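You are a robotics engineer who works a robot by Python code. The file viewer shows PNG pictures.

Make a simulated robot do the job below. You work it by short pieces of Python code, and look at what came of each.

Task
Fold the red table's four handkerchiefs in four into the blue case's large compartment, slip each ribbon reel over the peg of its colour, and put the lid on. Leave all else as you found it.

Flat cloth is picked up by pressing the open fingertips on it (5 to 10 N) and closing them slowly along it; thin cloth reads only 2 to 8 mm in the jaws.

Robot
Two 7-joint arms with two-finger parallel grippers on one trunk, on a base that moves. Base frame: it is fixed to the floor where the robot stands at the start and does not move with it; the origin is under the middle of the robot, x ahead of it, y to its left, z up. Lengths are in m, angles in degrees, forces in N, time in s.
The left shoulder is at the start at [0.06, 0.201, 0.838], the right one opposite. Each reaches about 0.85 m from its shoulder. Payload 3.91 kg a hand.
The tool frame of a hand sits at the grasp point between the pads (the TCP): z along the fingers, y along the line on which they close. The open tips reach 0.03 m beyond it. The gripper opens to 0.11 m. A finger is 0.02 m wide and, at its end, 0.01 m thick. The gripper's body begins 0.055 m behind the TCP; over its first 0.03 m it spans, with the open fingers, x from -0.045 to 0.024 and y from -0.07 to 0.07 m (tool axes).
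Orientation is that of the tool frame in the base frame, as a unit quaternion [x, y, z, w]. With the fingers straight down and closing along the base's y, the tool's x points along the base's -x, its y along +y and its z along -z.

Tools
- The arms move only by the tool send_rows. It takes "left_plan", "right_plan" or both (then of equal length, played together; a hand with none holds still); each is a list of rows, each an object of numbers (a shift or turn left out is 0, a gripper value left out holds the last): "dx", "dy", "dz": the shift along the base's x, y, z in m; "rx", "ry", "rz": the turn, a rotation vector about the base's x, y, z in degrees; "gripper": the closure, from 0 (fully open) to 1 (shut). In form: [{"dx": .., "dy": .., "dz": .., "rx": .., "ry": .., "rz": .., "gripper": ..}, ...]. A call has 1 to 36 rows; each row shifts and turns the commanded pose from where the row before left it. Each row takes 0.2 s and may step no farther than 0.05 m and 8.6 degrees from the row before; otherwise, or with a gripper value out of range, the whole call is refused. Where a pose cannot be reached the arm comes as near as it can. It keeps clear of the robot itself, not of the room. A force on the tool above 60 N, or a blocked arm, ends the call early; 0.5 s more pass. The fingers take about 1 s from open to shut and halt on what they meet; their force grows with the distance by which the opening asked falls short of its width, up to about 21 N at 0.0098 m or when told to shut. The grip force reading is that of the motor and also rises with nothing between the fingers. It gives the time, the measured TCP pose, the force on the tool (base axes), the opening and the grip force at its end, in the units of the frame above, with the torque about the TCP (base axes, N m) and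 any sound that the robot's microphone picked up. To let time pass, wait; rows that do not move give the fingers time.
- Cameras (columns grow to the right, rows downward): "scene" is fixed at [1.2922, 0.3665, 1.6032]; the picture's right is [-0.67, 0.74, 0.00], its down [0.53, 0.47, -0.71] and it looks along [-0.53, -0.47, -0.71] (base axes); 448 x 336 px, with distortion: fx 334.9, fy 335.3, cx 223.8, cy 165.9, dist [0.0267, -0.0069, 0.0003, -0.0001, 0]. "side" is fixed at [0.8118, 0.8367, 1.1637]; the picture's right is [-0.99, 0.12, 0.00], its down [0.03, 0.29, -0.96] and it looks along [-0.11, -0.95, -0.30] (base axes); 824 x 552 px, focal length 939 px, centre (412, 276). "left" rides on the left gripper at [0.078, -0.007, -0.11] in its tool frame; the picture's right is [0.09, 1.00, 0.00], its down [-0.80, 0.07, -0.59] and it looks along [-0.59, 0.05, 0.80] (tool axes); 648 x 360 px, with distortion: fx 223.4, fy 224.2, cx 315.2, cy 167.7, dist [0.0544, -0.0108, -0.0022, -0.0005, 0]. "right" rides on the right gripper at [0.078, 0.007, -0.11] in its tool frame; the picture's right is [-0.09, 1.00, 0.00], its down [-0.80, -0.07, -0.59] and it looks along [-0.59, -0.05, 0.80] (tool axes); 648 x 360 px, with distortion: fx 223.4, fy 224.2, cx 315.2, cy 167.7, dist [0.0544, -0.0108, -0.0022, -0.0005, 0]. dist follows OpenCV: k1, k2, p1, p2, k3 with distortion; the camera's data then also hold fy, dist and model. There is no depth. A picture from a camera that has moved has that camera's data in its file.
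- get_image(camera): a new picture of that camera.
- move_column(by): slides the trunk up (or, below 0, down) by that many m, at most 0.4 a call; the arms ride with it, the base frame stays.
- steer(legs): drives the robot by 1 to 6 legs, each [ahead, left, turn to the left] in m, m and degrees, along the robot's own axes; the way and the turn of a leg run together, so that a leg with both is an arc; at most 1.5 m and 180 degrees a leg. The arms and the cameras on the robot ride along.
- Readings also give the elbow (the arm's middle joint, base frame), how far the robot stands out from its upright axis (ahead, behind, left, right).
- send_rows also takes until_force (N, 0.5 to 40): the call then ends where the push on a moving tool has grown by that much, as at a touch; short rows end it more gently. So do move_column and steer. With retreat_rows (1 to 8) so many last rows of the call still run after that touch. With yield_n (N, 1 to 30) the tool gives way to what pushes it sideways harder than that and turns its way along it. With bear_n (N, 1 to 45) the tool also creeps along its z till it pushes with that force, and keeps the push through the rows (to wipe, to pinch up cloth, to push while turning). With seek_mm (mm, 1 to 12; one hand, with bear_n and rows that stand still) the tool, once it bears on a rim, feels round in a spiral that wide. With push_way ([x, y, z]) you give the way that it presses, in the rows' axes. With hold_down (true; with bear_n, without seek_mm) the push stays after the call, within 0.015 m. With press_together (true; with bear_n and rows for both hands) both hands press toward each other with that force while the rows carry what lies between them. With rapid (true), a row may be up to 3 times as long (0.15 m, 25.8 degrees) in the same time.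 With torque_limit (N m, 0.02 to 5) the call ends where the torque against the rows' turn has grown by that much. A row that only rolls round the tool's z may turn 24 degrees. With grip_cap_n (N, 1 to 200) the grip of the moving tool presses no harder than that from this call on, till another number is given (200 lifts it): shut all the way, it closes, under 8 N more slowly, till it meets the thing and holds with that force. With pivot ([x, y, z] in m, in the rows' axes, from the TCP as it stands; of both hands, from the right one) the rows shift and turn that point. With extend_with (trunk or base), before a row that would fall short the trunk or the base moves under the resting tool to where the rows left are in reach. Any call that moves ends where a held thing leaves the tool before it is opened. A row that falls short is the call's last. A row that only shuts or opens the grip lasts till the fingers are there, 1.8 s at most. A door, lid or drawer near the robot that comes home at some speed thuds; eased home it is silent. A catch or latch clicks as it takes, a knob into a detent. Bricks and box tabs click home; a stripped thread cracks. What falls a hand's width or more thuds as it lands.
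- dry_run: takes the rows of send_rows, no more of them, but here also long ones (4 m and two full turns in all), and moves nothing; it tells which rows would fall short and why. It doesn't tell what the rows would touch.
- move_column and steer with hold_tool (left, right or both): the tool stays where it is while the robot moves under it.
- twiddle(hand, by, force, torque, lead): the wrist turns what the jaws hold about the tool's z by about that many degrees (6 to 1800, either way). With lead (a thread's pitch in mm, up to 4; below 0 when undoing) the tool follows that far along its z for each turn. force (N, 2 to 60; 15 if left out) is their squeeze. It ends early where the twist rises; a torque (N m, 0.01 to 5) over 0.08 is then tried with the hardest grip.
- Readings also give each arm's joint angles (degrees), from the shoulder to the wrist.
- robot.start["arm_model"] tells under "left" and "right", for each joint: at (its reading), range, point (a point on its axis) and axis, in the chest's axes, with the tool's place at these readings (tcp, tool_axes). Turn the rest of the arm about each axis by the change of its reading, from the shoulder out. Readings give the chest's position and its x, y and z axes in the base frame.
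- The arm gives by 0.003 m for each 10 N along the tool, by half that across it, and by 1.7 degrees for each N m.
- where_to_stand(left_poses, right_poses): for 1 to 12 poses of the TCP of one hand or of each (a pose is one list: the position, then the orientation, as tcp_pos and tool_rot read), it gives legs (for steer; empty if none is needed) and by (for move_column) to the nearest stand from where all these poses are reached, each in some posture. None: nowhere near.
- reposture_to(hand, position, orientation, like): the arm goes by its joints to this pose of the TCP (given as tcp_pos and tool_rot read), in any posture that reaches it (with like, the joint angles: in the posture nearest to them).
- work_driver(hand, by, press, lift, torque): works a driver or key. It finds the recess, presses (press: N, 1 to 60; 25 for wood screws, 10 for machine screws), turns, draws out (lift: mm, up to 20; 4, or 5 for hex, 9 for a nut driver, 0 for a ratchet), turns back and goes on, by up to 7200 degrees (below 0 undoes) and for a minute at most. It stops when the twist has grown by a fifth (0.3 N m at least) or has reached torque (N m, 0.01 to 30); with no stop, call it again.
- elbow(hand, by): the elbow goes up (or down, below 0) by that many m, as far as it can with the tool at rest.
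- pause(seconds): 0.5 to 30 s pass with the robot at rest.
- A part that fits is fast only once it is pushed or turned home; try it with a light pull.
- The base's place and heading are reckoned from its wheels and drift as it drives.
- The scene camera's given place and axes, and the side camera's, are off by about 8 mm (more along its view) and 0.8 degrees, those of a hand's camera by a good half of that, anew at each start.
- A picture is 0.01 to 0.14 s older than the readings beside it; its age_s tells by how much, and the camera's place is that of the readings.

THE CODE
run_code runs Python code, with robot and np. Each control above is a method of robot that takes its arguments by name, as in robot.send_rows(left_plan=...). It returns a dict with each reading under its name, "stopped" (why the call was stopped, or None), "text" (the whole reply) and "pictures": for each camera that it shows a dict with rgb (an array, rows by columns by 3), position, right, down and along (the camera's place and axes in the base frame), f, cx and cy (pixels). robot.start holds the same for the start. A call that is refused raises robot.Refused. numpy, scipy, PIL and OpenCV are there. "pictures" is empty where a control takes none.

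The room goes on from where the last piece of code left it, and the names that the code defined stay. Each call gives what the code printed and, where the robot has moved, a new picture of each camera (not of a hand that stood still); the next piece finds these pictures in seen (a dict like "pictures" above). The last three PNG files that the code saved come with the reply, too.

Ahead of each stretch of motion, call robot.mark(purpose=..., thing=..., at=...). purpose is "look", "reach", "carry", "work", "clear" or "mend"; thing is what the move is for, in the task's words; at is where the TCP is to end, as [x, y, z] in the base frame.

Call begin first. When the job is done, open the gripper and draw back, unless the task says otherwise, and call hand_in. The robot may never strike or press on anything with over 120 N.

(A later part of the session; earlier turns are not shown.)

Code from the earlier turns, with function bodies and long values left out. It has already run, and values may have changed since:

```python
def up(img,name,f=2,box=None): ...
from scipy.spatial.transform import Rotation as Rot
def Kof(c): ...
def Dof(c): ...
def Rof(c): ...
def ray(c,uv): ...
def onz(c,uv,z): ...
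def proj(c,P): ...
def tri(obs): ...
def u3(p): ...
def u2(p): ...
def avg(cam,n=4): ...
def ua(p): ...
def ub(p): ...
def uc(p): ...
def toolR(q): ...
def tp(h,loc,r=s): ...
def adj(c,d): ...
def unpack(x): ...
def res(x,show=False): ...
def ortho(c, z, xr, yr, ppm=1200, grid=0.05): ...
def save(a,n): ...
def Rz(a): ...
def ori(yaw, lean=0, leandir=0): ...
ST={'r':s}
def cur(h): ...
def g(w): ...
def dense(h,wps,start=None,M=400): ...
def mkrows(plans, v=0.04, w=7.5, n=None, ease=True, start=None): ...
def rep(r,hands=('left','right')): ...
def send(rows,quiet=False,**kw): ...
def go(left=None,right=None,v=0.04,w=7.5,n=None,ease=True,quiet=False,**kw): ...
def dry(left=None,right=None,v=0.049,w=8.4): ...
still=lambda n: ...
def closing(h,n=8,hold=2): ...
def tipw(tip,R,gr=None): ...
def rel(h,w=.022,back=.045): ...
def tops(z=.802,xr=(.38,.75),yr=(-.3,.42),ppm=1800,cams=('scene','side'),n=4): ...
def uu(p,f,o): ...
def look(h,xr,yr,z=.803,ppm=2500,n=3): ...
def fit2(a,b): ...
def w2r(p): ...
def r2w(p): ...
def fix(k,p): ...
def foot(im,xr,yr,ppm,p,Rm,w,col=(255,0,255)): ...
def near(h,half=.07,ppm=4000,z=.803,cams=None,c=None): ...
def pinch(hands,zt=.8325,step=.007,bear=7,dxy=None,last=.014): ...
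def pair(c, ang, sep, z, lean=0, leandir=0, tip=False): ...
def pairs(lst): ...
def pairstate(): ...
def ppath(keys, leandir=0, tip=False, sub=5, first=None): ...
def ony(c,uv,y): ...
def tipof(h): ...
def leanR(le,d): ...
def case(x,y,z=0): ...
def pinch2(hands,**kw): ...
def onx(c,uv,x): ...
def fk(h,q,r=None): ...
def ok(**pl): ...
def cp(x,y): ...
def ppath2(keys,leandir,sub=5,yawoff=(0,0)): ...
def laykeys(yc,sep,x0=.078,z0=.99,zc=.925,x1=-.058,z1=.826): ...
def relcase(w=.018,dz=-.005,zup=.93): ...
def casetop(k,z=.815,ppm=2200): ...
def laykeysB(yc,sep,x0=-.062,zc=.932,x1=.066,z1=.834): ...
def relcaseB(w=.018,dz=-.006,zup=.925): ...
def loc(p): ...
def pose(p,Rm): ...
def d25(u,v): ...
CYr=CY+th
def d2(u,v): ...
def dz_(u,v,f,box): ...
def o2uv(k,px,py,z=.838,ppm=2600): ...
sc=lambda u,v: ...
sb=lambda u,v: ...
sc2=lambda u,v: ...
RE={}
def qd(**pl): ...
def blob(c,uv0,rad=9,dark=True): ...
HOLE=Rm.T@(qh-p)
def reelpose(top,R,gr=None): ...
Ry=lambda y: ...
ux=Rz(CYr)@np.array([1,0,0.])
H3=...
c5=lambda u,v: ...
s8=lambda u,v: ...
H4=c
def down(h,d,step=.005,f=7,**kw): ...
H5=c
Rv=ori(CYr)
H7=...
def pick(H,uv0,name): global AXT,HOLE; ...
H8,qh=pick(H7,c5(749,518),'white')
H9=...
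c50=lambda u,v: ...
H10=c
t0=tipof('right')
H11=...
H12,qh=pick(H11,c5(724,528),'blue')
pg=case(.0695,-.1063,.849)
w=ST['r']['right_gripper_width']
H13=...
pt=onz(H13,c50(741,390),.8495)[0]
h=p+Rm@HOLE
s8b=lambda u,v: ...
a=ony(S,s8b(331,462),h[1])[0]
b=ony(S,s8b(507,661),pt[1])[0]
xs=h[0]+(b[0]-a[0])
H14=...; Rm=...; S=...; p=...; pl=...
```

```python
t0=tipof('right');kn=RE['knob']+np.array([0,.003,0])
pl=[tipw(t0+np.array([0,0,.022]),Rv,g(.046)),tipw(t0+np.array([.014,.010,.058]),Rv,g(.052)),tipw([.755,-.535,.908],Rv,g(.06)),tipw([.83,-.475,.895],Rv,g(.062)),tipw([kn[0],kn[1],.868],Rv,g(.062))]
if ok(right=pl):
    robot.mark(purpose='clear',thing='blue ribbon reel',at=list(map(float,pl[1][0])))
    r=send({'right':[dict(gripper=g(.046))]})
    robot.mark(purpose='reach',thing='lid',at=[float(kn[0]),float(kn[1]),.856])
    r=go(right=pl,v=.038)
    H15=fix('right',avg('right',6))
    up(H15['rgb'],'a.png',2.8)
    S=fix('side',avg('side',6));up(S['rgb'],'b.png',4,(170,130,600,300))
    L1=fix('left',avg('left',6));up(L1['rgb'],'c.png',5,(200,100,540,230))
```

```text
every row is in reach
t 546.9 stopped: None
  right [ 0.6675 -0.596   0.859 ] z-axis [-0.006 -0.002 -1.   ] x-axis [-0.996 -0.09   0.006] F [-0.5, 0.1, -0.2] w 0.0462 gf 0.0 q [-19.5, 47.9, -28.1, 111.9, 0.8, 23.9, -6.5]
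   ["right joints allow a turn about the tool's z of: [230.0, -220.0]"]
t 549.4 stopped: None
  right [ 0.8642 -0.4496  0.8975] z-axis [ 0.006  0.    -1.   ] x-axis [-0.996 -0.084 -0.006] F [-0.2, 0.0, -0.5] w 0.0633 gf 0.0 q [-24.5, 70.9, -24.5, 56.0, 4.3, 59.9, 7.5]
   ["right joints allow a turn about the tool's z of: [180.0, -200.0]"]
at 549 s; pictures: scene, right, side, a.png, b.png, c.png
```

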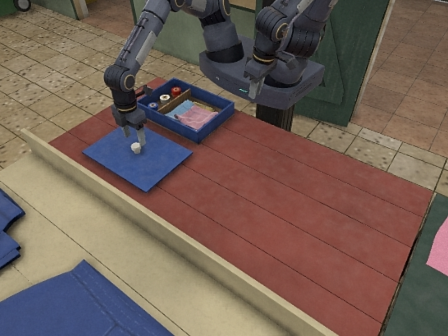

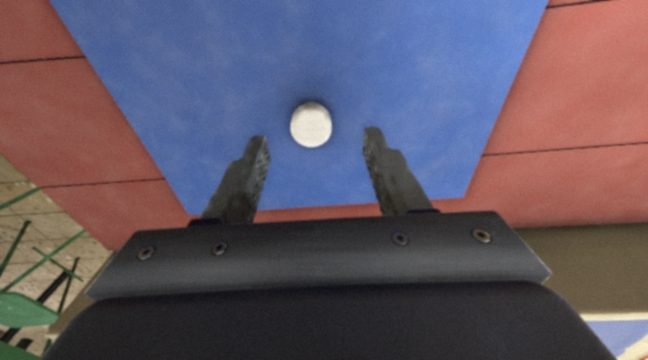

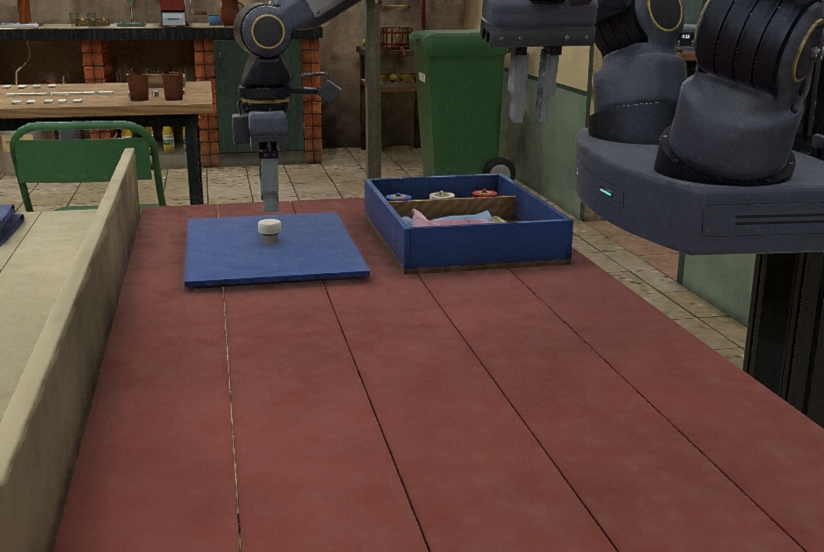

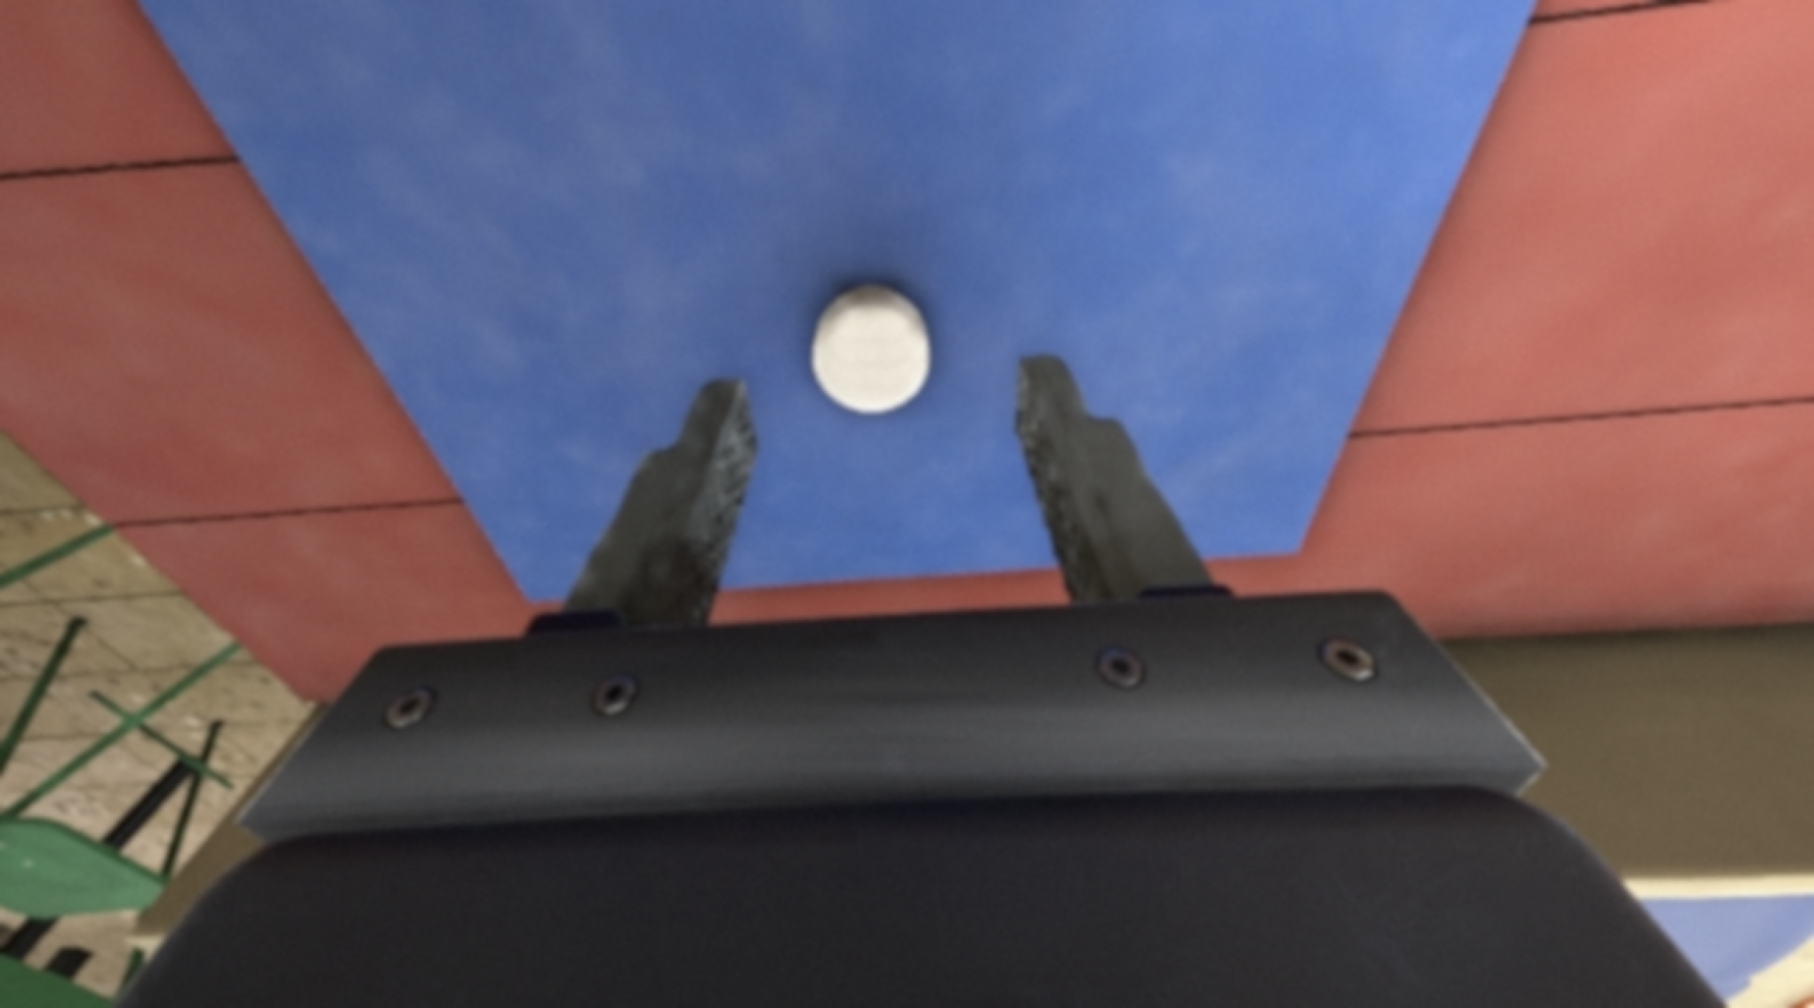

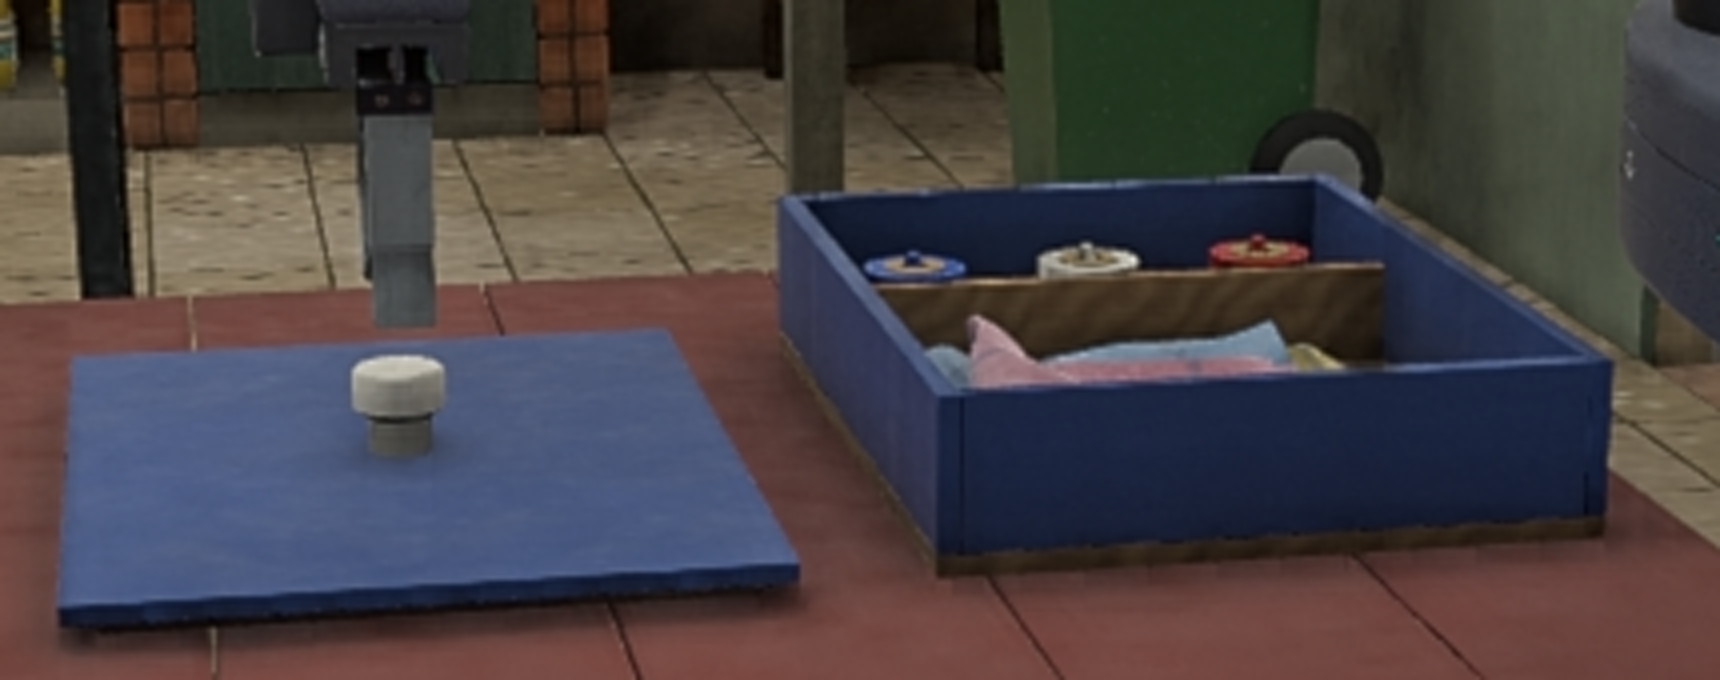

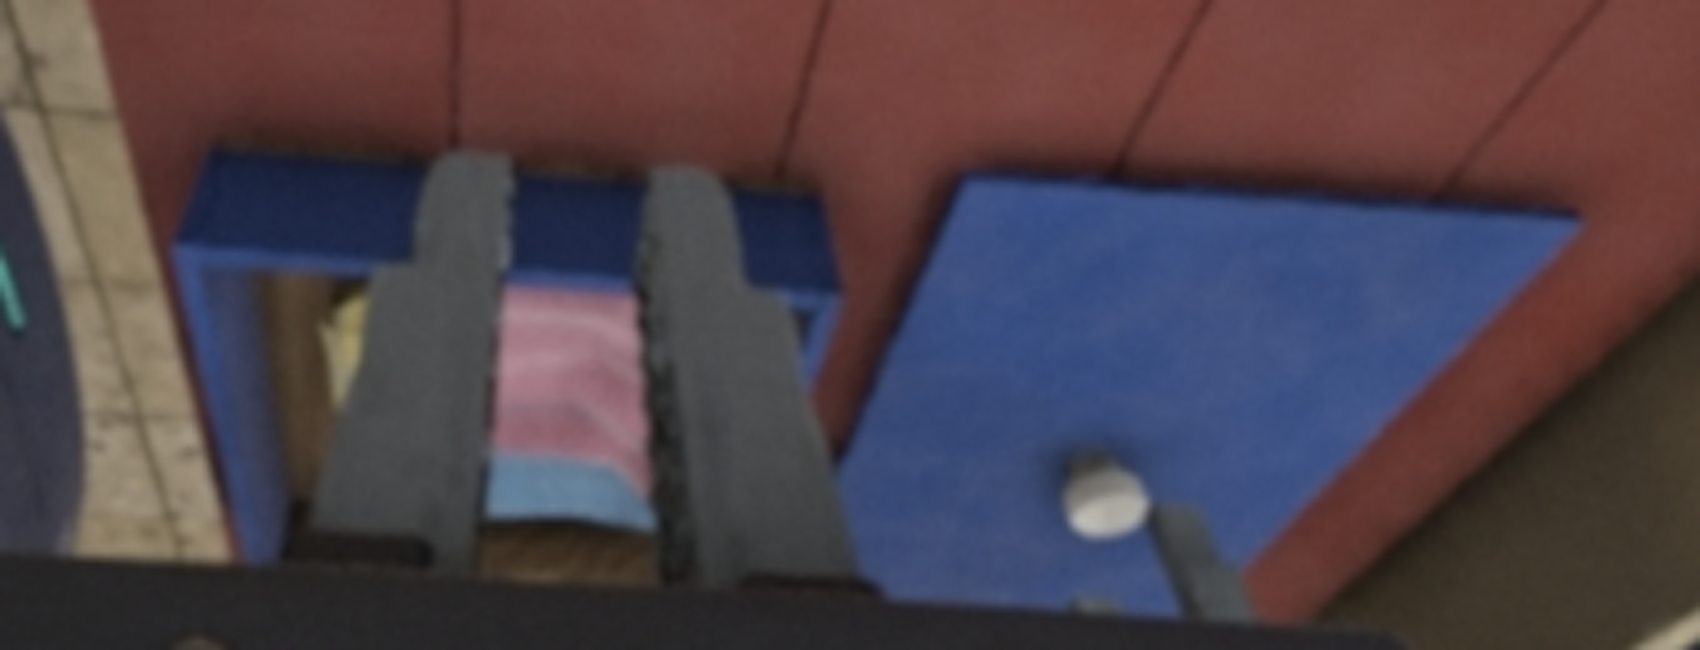

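```python
from scipy.ndimage import map_coordinates
from scipy.optimize import least_squares
def edgepts(c,a,b,out,n=60,sr=6,minc=35):
    # silhouette edge blue(inside)->red(outside); returns pixel positions
    im=c['rgb'].astype(float);ch=im[...,2]-im[...,0];res=[]
    for t in np.linspace(.02,.98,n):
        q=a+(b-a)*t
        if (q-c['position'])@c['along']<.05: continue
        u0,u1,u2=proj(c,[q,q+(b-a)*.01,q+out*.003])
        if not(8<u0[0]<im.shape[1]-8 and 8<u0[1]<205): continue
        d=(u1-u0)/np.linalg.norm(u1-u0);nn=np.array([-d[1],d[0]]);nn*=np.sign(nn@(u2-u0))
        s=np.arange(-sr,sr+.01,.25);v=np.mean([map_coordinates(ch,[u0[1]+nn[1]*s+d[1]*k,u0[0]+nn[0]*s+d[0]*k],order=1) for k in(-1,0,1)],0)
        gr=-np.gradient(v);i=np.argmax(gr)
        if i<10 or i>len(s)-11: continue
        hi,lo=v[i-10],v[i+10]
        if hi<minc or lo>-15: continue
        wv=np.clip(gr[i-8:i+9],0,None);sx=(wv*s[i-8:i+9]).sum()/wv.sum()
        res.append(u0+nn*sx)
    return np.array(res)
def rect(cx,cy,yaw,W,L,z):
    R=Rz(yaw);return [np.array([cx,cy,z])+R@np.array([sx*W/2,sy*L/2,0]) for sx,sy in((-1,-1),(-1,1),(1,1),(1,-1))]
NAMES=['near','left','far','right']
def gather(cams,par):
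    C=rect(*par);R=Rz(par[2]);outs=[R@np.array(v,float) for v in((-1,0,0),(0,1,0),(1,0,0),(0,-1,0))];D=[]
    for nm,c in cams.items():
        for e in range(4):
            if (c['position']-C[e])@outs[e]>0: continue
            U=edgepts(c,C[e],C[(e+1)%4],outs[e])
            if len(U)>=6:
                Q=np.array([onz(c,u,par[5])[0] for u in U]);D.append((nm,e,U,Q))
    return D
def report(D,par):
    for nm,e,U,Q in D:
        q=(Q-np.array([par[0],par[1],0]))@Rz(par[2]);k=0 if e in(0,2) else 1
        for it in range(2):
            co=np.polyfit(q[:,1-k],q[:,k],1);rs=q[:,k]-np.polyval(co,q[:,1-k]);m=abs(rs)<max(2*rs.std(),.0003);q=q[m]
        print(nm,NAMES[e],len(q),'span',q[:,1-k].min().round(3),q[:,1-k].max().round(3),'mean %.4f'%q[:,k].mean(),'yaw %.2f'%(np.degrees(co[0])*(1 if k==1 else -1)),'sd %.2f mm'%(rs.std()*1000))
c0=case(0,0);parC=[c0[0],c0[1],CYr,.229,.32,.862]
DC=gather(dict(H3=H3,H4=H4,H5=H5,H9=H9,H10=H10,H13=H13,H14=H14),parC);print(parC);report(DC,parC)
parL=[.8648,-.4520,CYr,.229,.32,.814]
DL=gather(dict(H7=H7,H8=H8,H11=H11,H12=H12,H13=H13,H9=H9,H15=H15),parL);report(DL,parL)
k28=lambda u,v: dz_(u,v,2.8,(0,0))
print('knob',onz(H15,k28(871,360),.845))
```

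```text
[np.float64(0.5901019635455216), np.float64(-0.4949245498410714), np.float64(5.087329193709641), 0.229, 0.32, 0.862]
H3 near 38 span -0.154 0.039 mean -0.1156 yaw 0.11 sd 0.08 mm
H3 right 22 span -0.11 -0.032 mean -0.1593 yaw -0.03 sd 0.11 mm
H4 near 46 span -0.154 0.08 mean -0.1153 yaw 0.10 sd 0.10 mm
H4 right 14 span -0.11 -0.062 mean -0.1593 yaw 0.09 sd 0.09 mm
H5 near 39 span -0.154 0.044 mean -0.1153 yaw 0.12 sd 0.07 mm
H5 right 18 span -0.11 -0.047 mean -0.1596 yaw 0.12 sd 0.06 mm
H9 left 8 span 0.086 0.112 mean 0.1632 yaw -0.33 sd 0.06 mm
H9 far 10 span -0.143 0.154 mean 0.1147 yaw 0.14 sd 0.14 mm
H9 right 28 span -0.032 0.069 mean -0.1589 yaw -0.02 sd 0.09 mm
H10 right 25 span -0.08 0.009 mean -0.1591 yaw 0.08 sd 0.06 mm
H13 far 38 span -0.07 0.128 mean 0.1148 yaw 0.18 sd 0.14 mm
H13 right 24 span 0.024 0.11 mean -0.1587 yaw 0.11 sd 0.08 mm
H14 right 25 span -0.01 0.08 mean -0.1591 yaw 0.07 sd 0.05 mm
H7 far 36 span -0.117 0.066 mean 0.1154 yaw 0.14 sd 0.17 mm
H13 left 27 span -0.109 -0.012 mean 0.1612 yaw 0.00 sd 0.11 mm
H13 right 14 span -0.087 -0.039 mean -0.1611 yaw 0.18 sd 0.38 mm
H9 left 14 span -0.109 -0.061 mean 0.1607 yaw 0.04 sd 0.16 mm
H9 right 7 span -0.11 -0.087 mean -0.1613 yaw 0.18 sd 0.12 mm
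H15 left 46 span -0.057 0.111 mean 0.1613 yaw 0.00 sd 0.08 mm
H15 far 17 span 0.008 0.154 mean 0.1152 yaw 0.25 sd 0.18 mm
H15 right 50 span -0.083 0.1 mean -0.1616 yaw 0.01 sd 0.09 mm
knob [[ 0.8626 -0.4518  0.845 ]]
at 549 s; pictures: none, as the robot has not moved
```

```python
Rc=Rz(CYr)
LC=np.array([.8648,-.4520,0])+Rc@np.array([.0002,-.0001,0]);CCr=np.array([c0[0],c0[1],0])+Rc@np.array([-.0003,.002,0]);print(LC,CCr)
ax=LC-.0012*Rv[:,1]-.0008*ux
pl=[tipw([ax[0],ax[1],.85],Rv,g(.056)),tipw([ax[0],ax[1],.825],Rv,g(.048))]
if ok(right=pl):
    robot.mark(purpose='reach',thing='lid',at=list(map(float,pl[-1][0])))
    r=go(right=pl,v=.02)
    if not r['stopped']:
        r=send({'right':[dict(gripper=1.0)]},grip_cap_n=200)
    H16=fix('right',avg('right',6));G0=cur('right');F0=np.array(r['right_contact_force'])
    up(H16['rgb'],'a.png',2.8)
    DL=gather(dict(H16=H16),parL);report(DL,parL)
    S0=fix('side',avg('side',6));up(S0['rgb'],'b.png',4,(170,130,600,300))
```

```text
[ 0.865  -0.4521  0.    ] [ 0.5896 -0.493   0.    ]
every row is in reach
t 550.9 stopped: None
  right [ 0.8646 -0.4537  0.8555] z-axis [ 0.002 -0.002 -1.   ] x-axis [-0.996 -0.094 -0.002] F [-0.2, 0.0, -0.1] w 0.0483 gf 0.1 q [-22.4, 75.0, -23.8, 55.2, 4.2, 56.4, 6.5]
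   ["right joints allow a turn about the tool's z of: [180.0, -200.0]"]
t 551.9 stopped: None
  right [ 0.8649 -0.4535  0.8559] z-axis [-0.002 -0.002 -1.   ] x-axis [-0.996 -0.094  0.002] F [-1.1, 0.0, -0.1] w 0.0312 gf 20.9 q [-22.3, 75.1, -23.8, 54.9, 4.2, 56.8, 6.6]
   ["right joints allow a turn about the tool's z of: [180.0, -200.0]"]
H16 left 38 span -0.057 0.081 mean 0.1612 yaw 0.01 sd 0.05 mm
H16 right 21 span -0.019 0.056 mean -0.1631 yaw -0.06 sd 0.05 mm
at 552 s; pictures: scene, right, side, a.png, b.png
```

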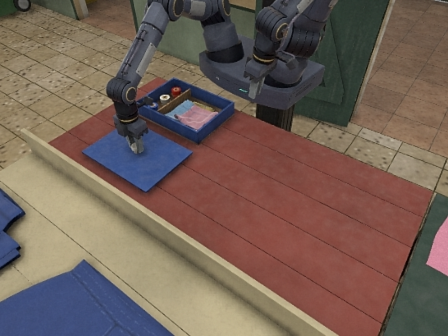

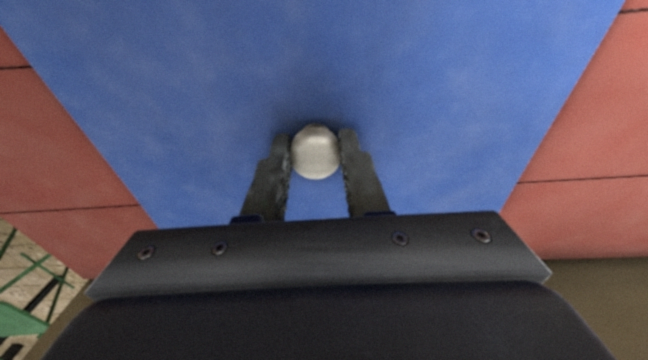

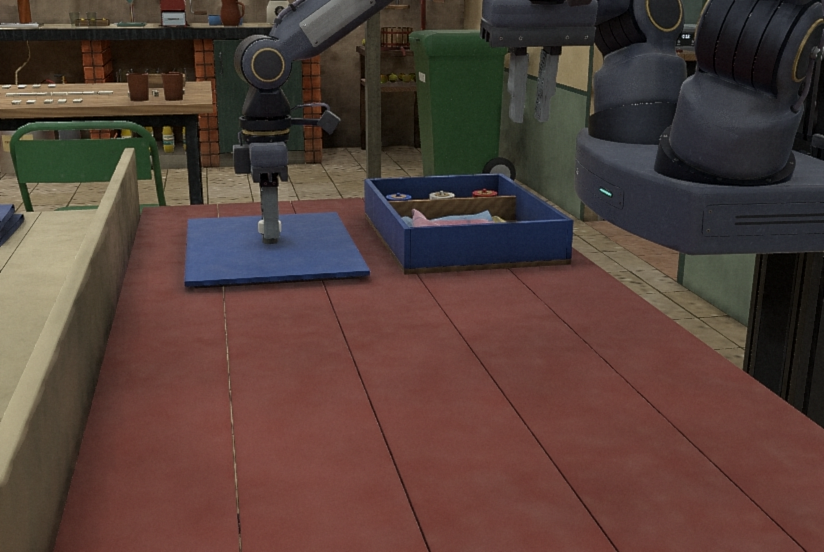

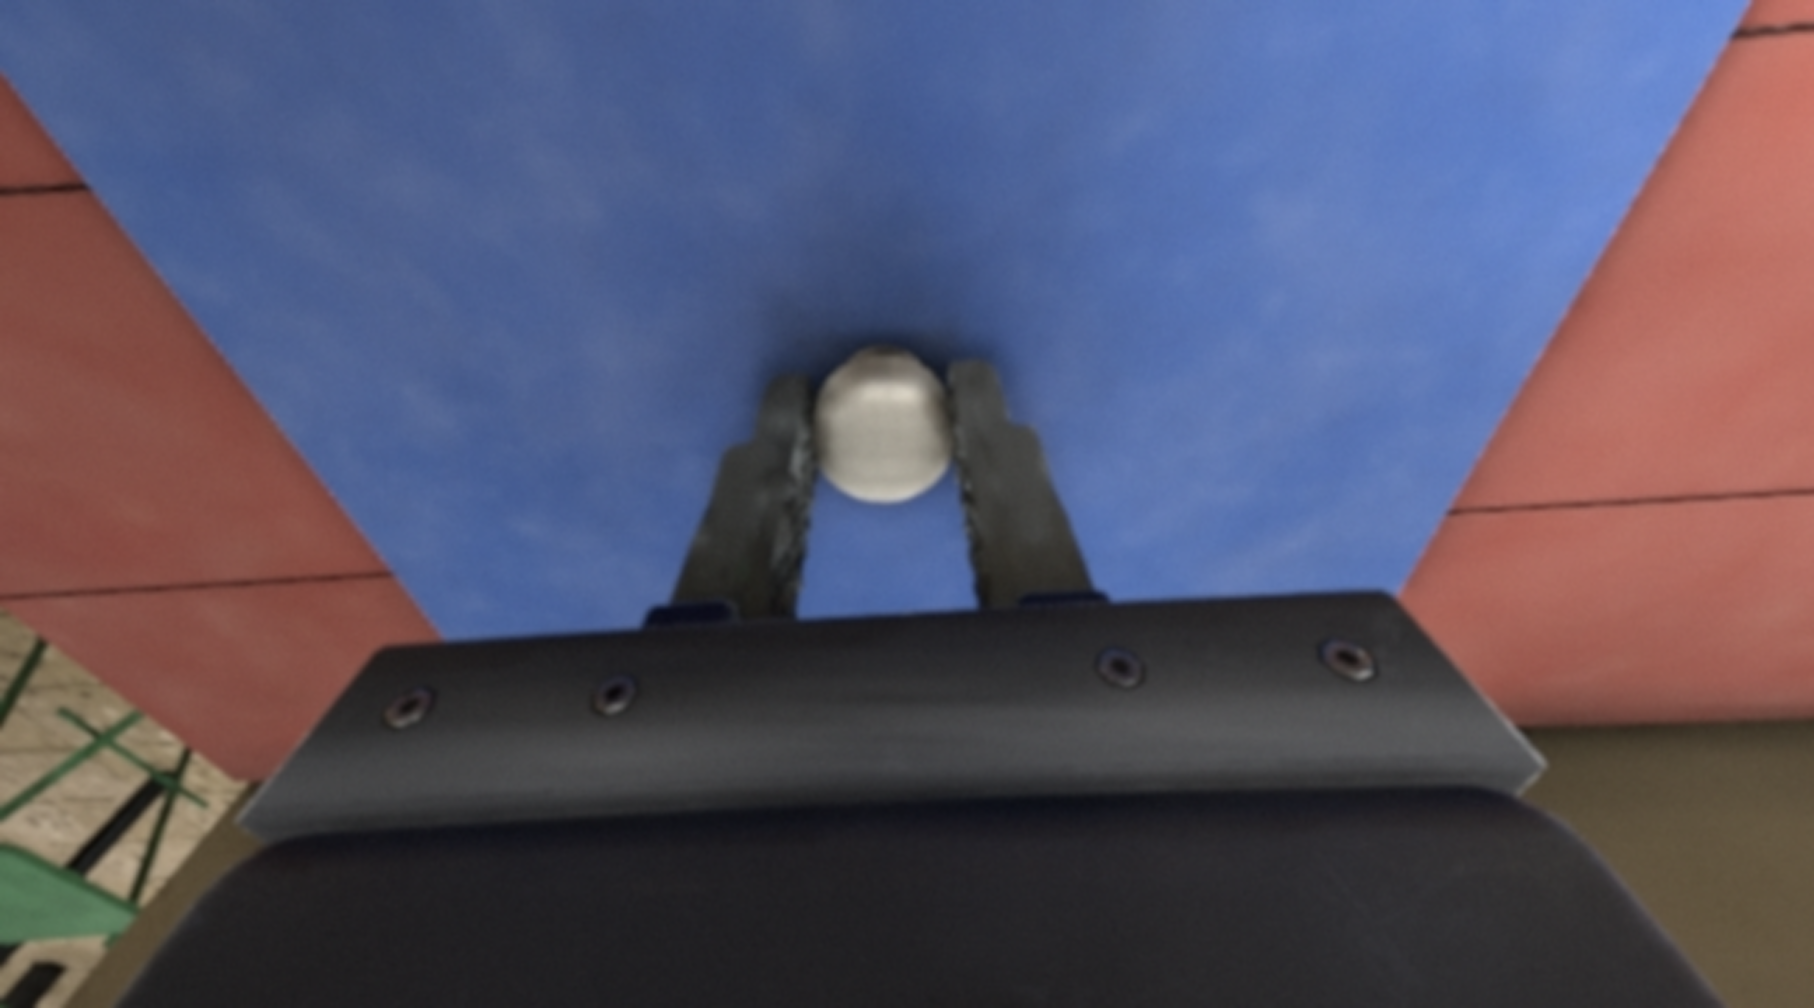

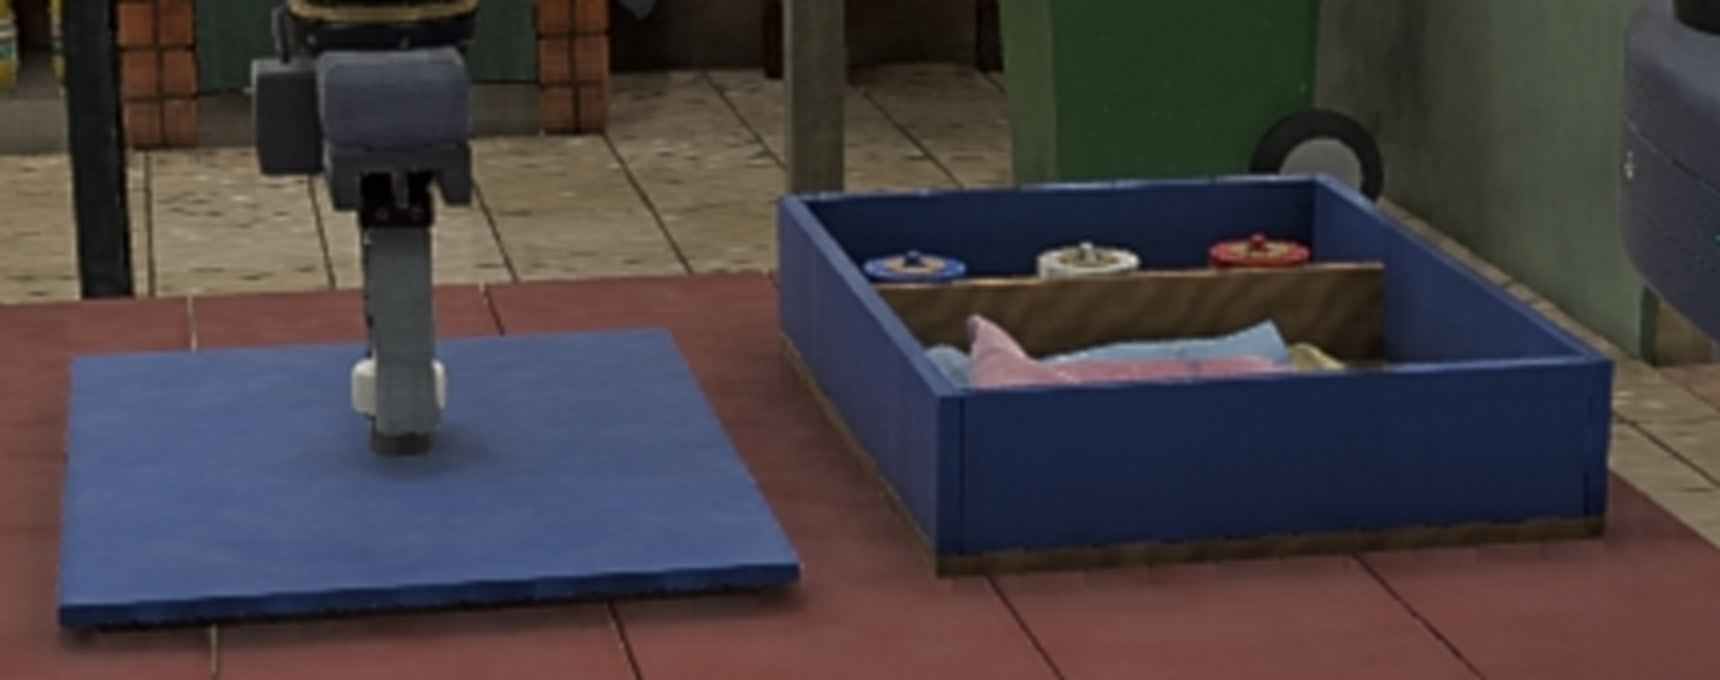

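```python
p0,R0g=G0
LC2=LC+Rc@np.array([0,-.0008,0])
sh=CCr-LC2;print(sh)
Rt=R0g
pl=[(p0+np.array([-.003,0,.04]),Rt,None),(p0+np.array([-.03,-.004,.082]),Rt,None),(p0+sh*.5+np.array([0,0,.095]),Rt,None),(p0+sh*.9+np.array([0,0,.085]),Rt,None),(p0+sh+np.array([0,0,.069]),Rt,None)]
if ok(right=pl+[(p0+sh+np.array([0,0,.045]),Rt,None)]):
    robot.mark(purpose='carry',thing='lid',at=list(map(float,p0+sh+np.array([0,0,.054]))))
    r=go(right=pl,v=.028)
    H17=fix('right',avg('right',6))
    up(H17['rgb'],'a.png',2.8)
    S1=fix('side',avg('side',8));up(S1['rgb'],'b.png',8,(355,150,585,285))
    L2=fix('left',avg('left',6));up(L2['rgb'],'c.png',10,(220,115,390,215))
    p,Rm=cur('right');print(p-p0-sh,np.degrees(Rot.from_matrix(Rm@R0g.T).as_rotvec()).round(2))
    parH=[CCr[0],CCr[1],CYr+.1,.23,.3225,.814+p[2]-p0[2]]
    report(gather(dict(H17=H17),parH),parH)
```

```text
[-0.2755 -0.0401  0.    ]
every row is in reach
t 555.1 stopped: None
  right [ 0.5891 -0.4945  0.9251] z-axis [-0.002 -0.002 -1.   ] x-axis [-0.996 -0.094  0.002] F [-0.6, 0.1, -4.2] w 0.0312 gf 21.2 q [-45.3, 38.8, -30.6, 125.2, -0.7, 27.0, 14.3]
   ["right joints allow a turn about the tool's z of: [220.0, -240.0]"]
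[-0.0003 -0.0009  0.0692] [0. 0. 0.]
H17 left 38 span -0.058 0.08 mean 0.1611 yaw -0.13 sd 0.06 mm
H17 right 35 span -0.072 0.055 mean -0.1626 yaw 0.04 sd 0.09 mm
at 555 s; pictures: scene, right, side, a.png, b.png, c.png
```

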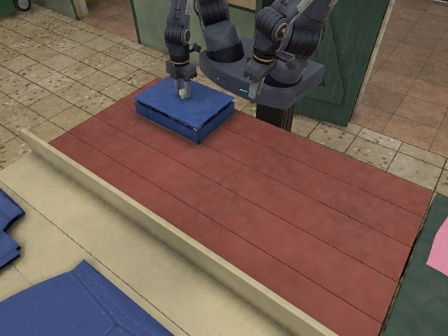

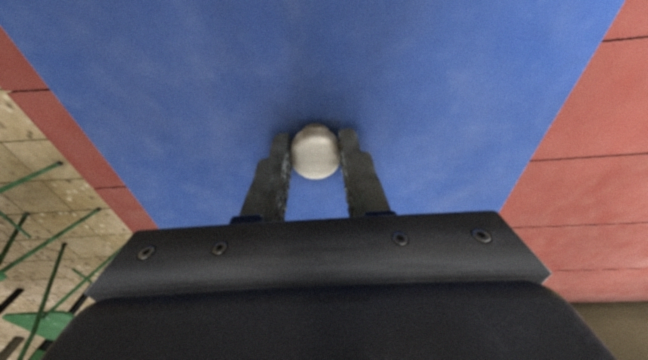

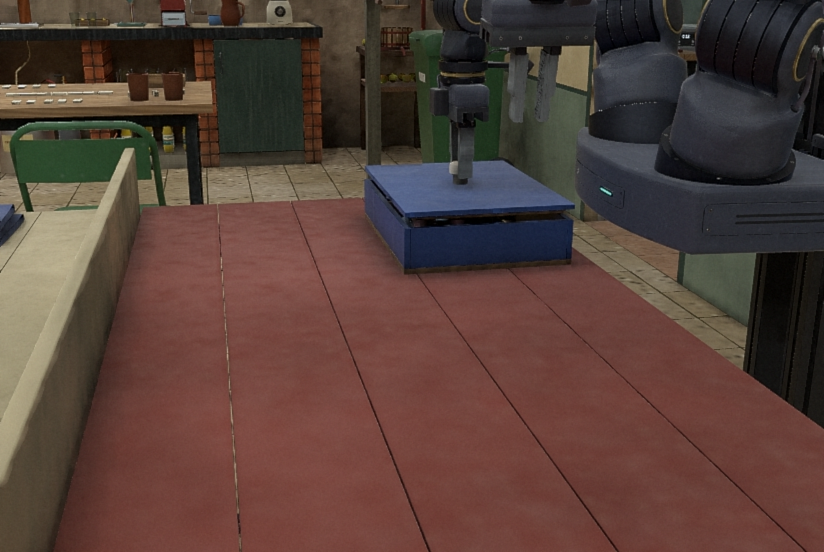

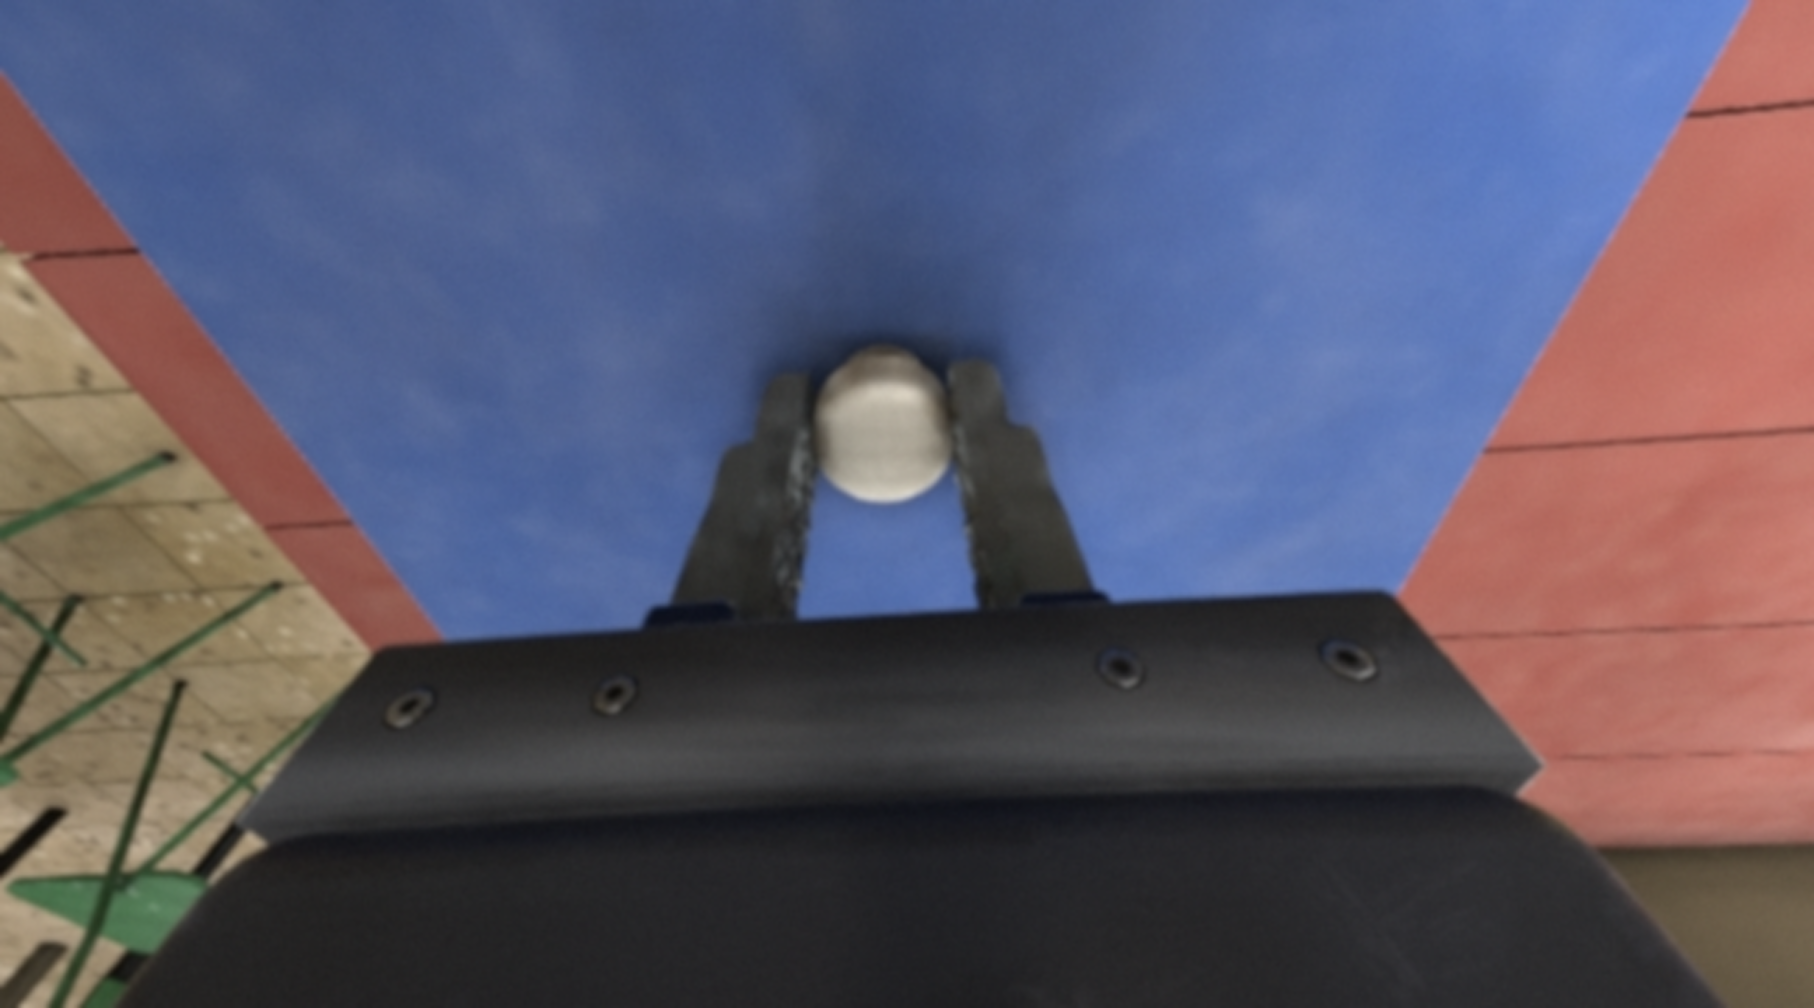

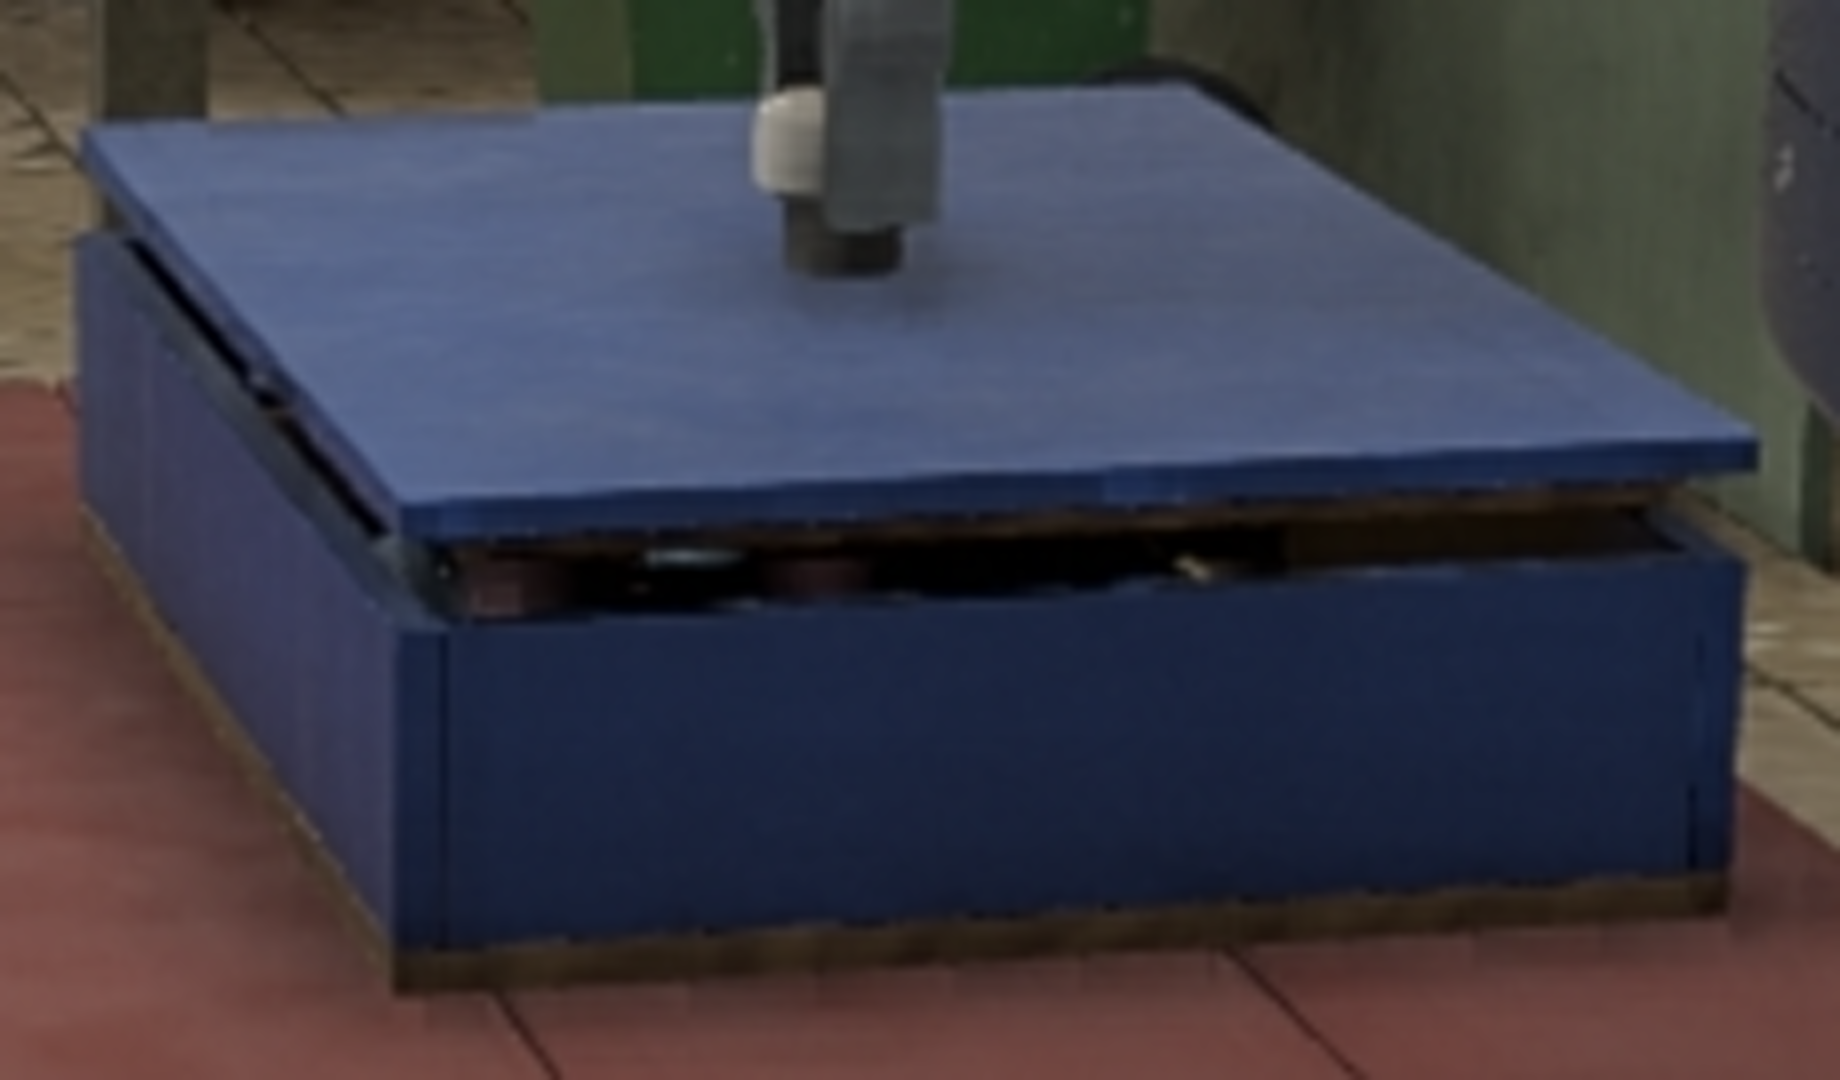

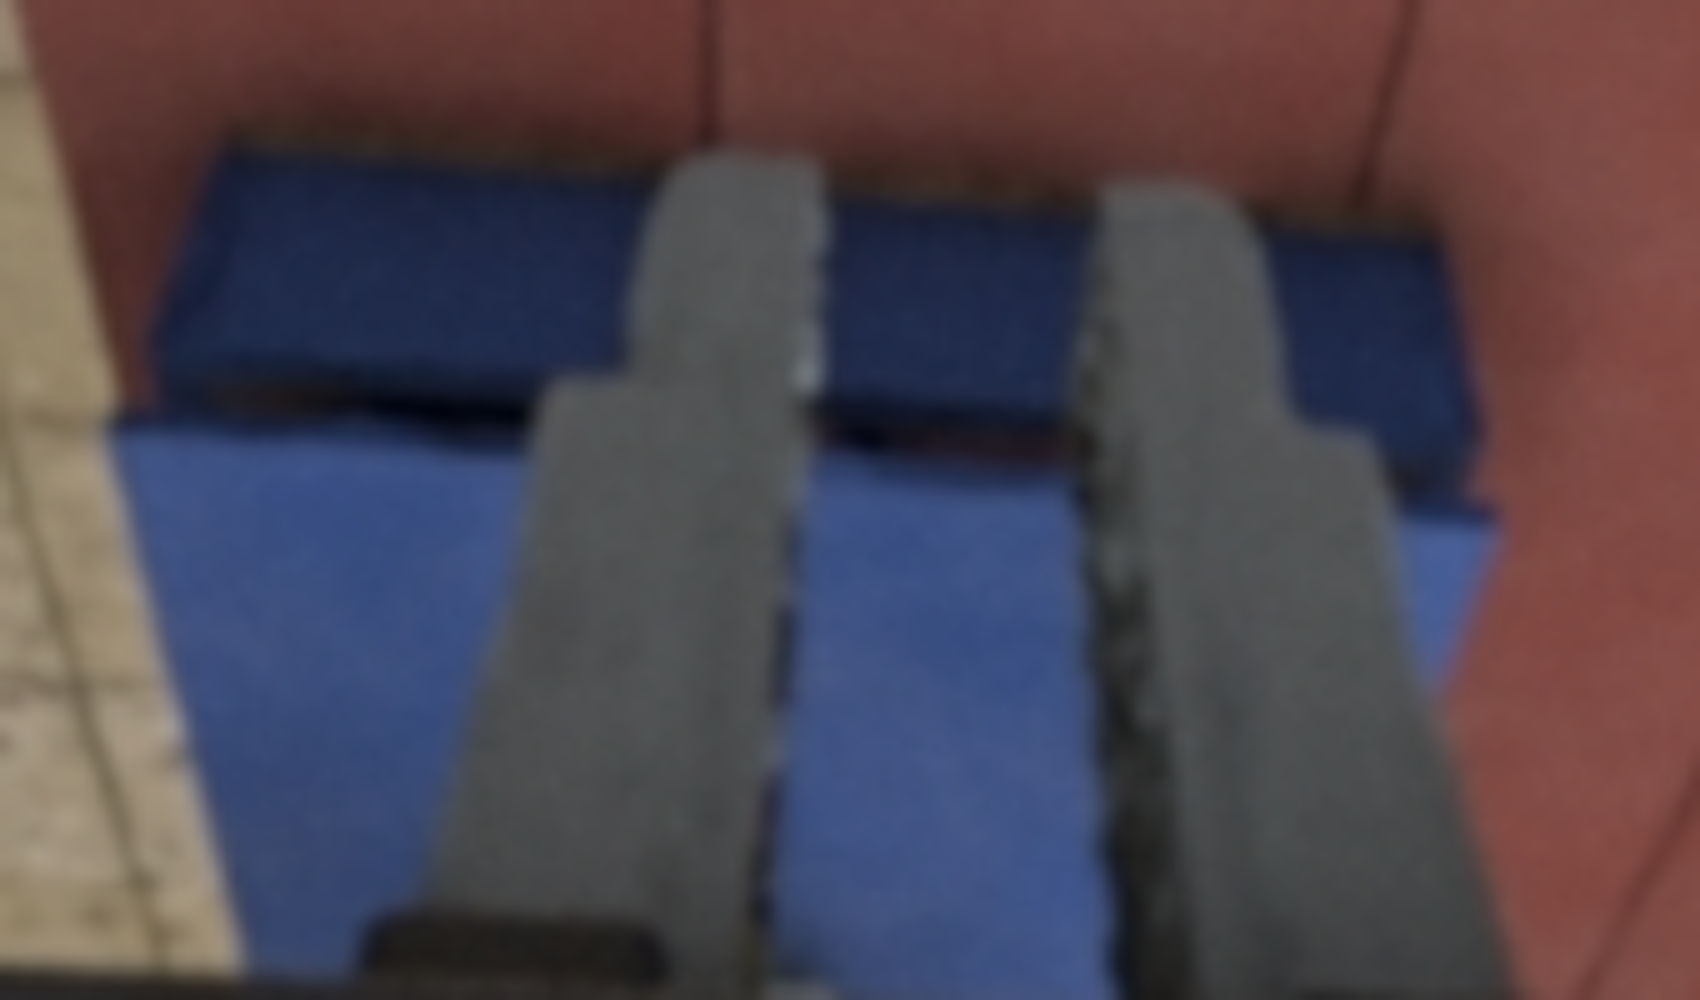

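```python
z1=cur('right')[0][2]
rows=[dict(dx=.0009,dy=.0008,dz=-.003,rz=.1)]+[dict(dz=-.003) for _ in range(7)]
r=send({'right':rows},until_force=9)
p,Rm=cur('right');print('sunk',z1-p[2],'lid top',.814+p[2]-p0[2],p-p0-sh);print([l for l in r['text'].split('\n') if 'sound' in l or 'moment' in l or 'hear' in l])
S2=fix('side',avg('side',8));up(S2['rgb'],'b.png',8,(355,150,585,285))
L3=fix('left',avg('left',6));up(L3['rgb'],'c.png',10,(220,115,390,215))
```

```text
t 557.1 stopped: stopped in row 7 (right hand): the force on the tool changed by as much as was asked; the commanded pose now lies on the row's line, as far along as the tool got
  right [ 0.5906 -0.4935  0.9108] z-axis [-0.002 -0.002 -1.   ] x-axis [-0.996 -0.094  0.002] F [-0.5, 0.0, -4.3] w 0.0312 gf 20.9 q [-43.5, 41.4, -29.3, 125.0, -0.1, 24.5, 13.8]
   ["right joints allow a turn about the tool's z of: [220.0, -240.0]", "stopped in row 7 (right hand): the force on the tool changed by as much as was asked; the commanded pose now lies on the row's line, as far along as the tool got"]
sunk 0.01429999999999998 lid top 0.8689000000000001 [0.0012 0.0001 0.0549]
['left_moment: [-0.09, -0.01, -0.01]', 'right_moment: [-0.01, -0.07, -0.02]']
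at 557 s; pictures: scene, right, side, b.png, c.png
```

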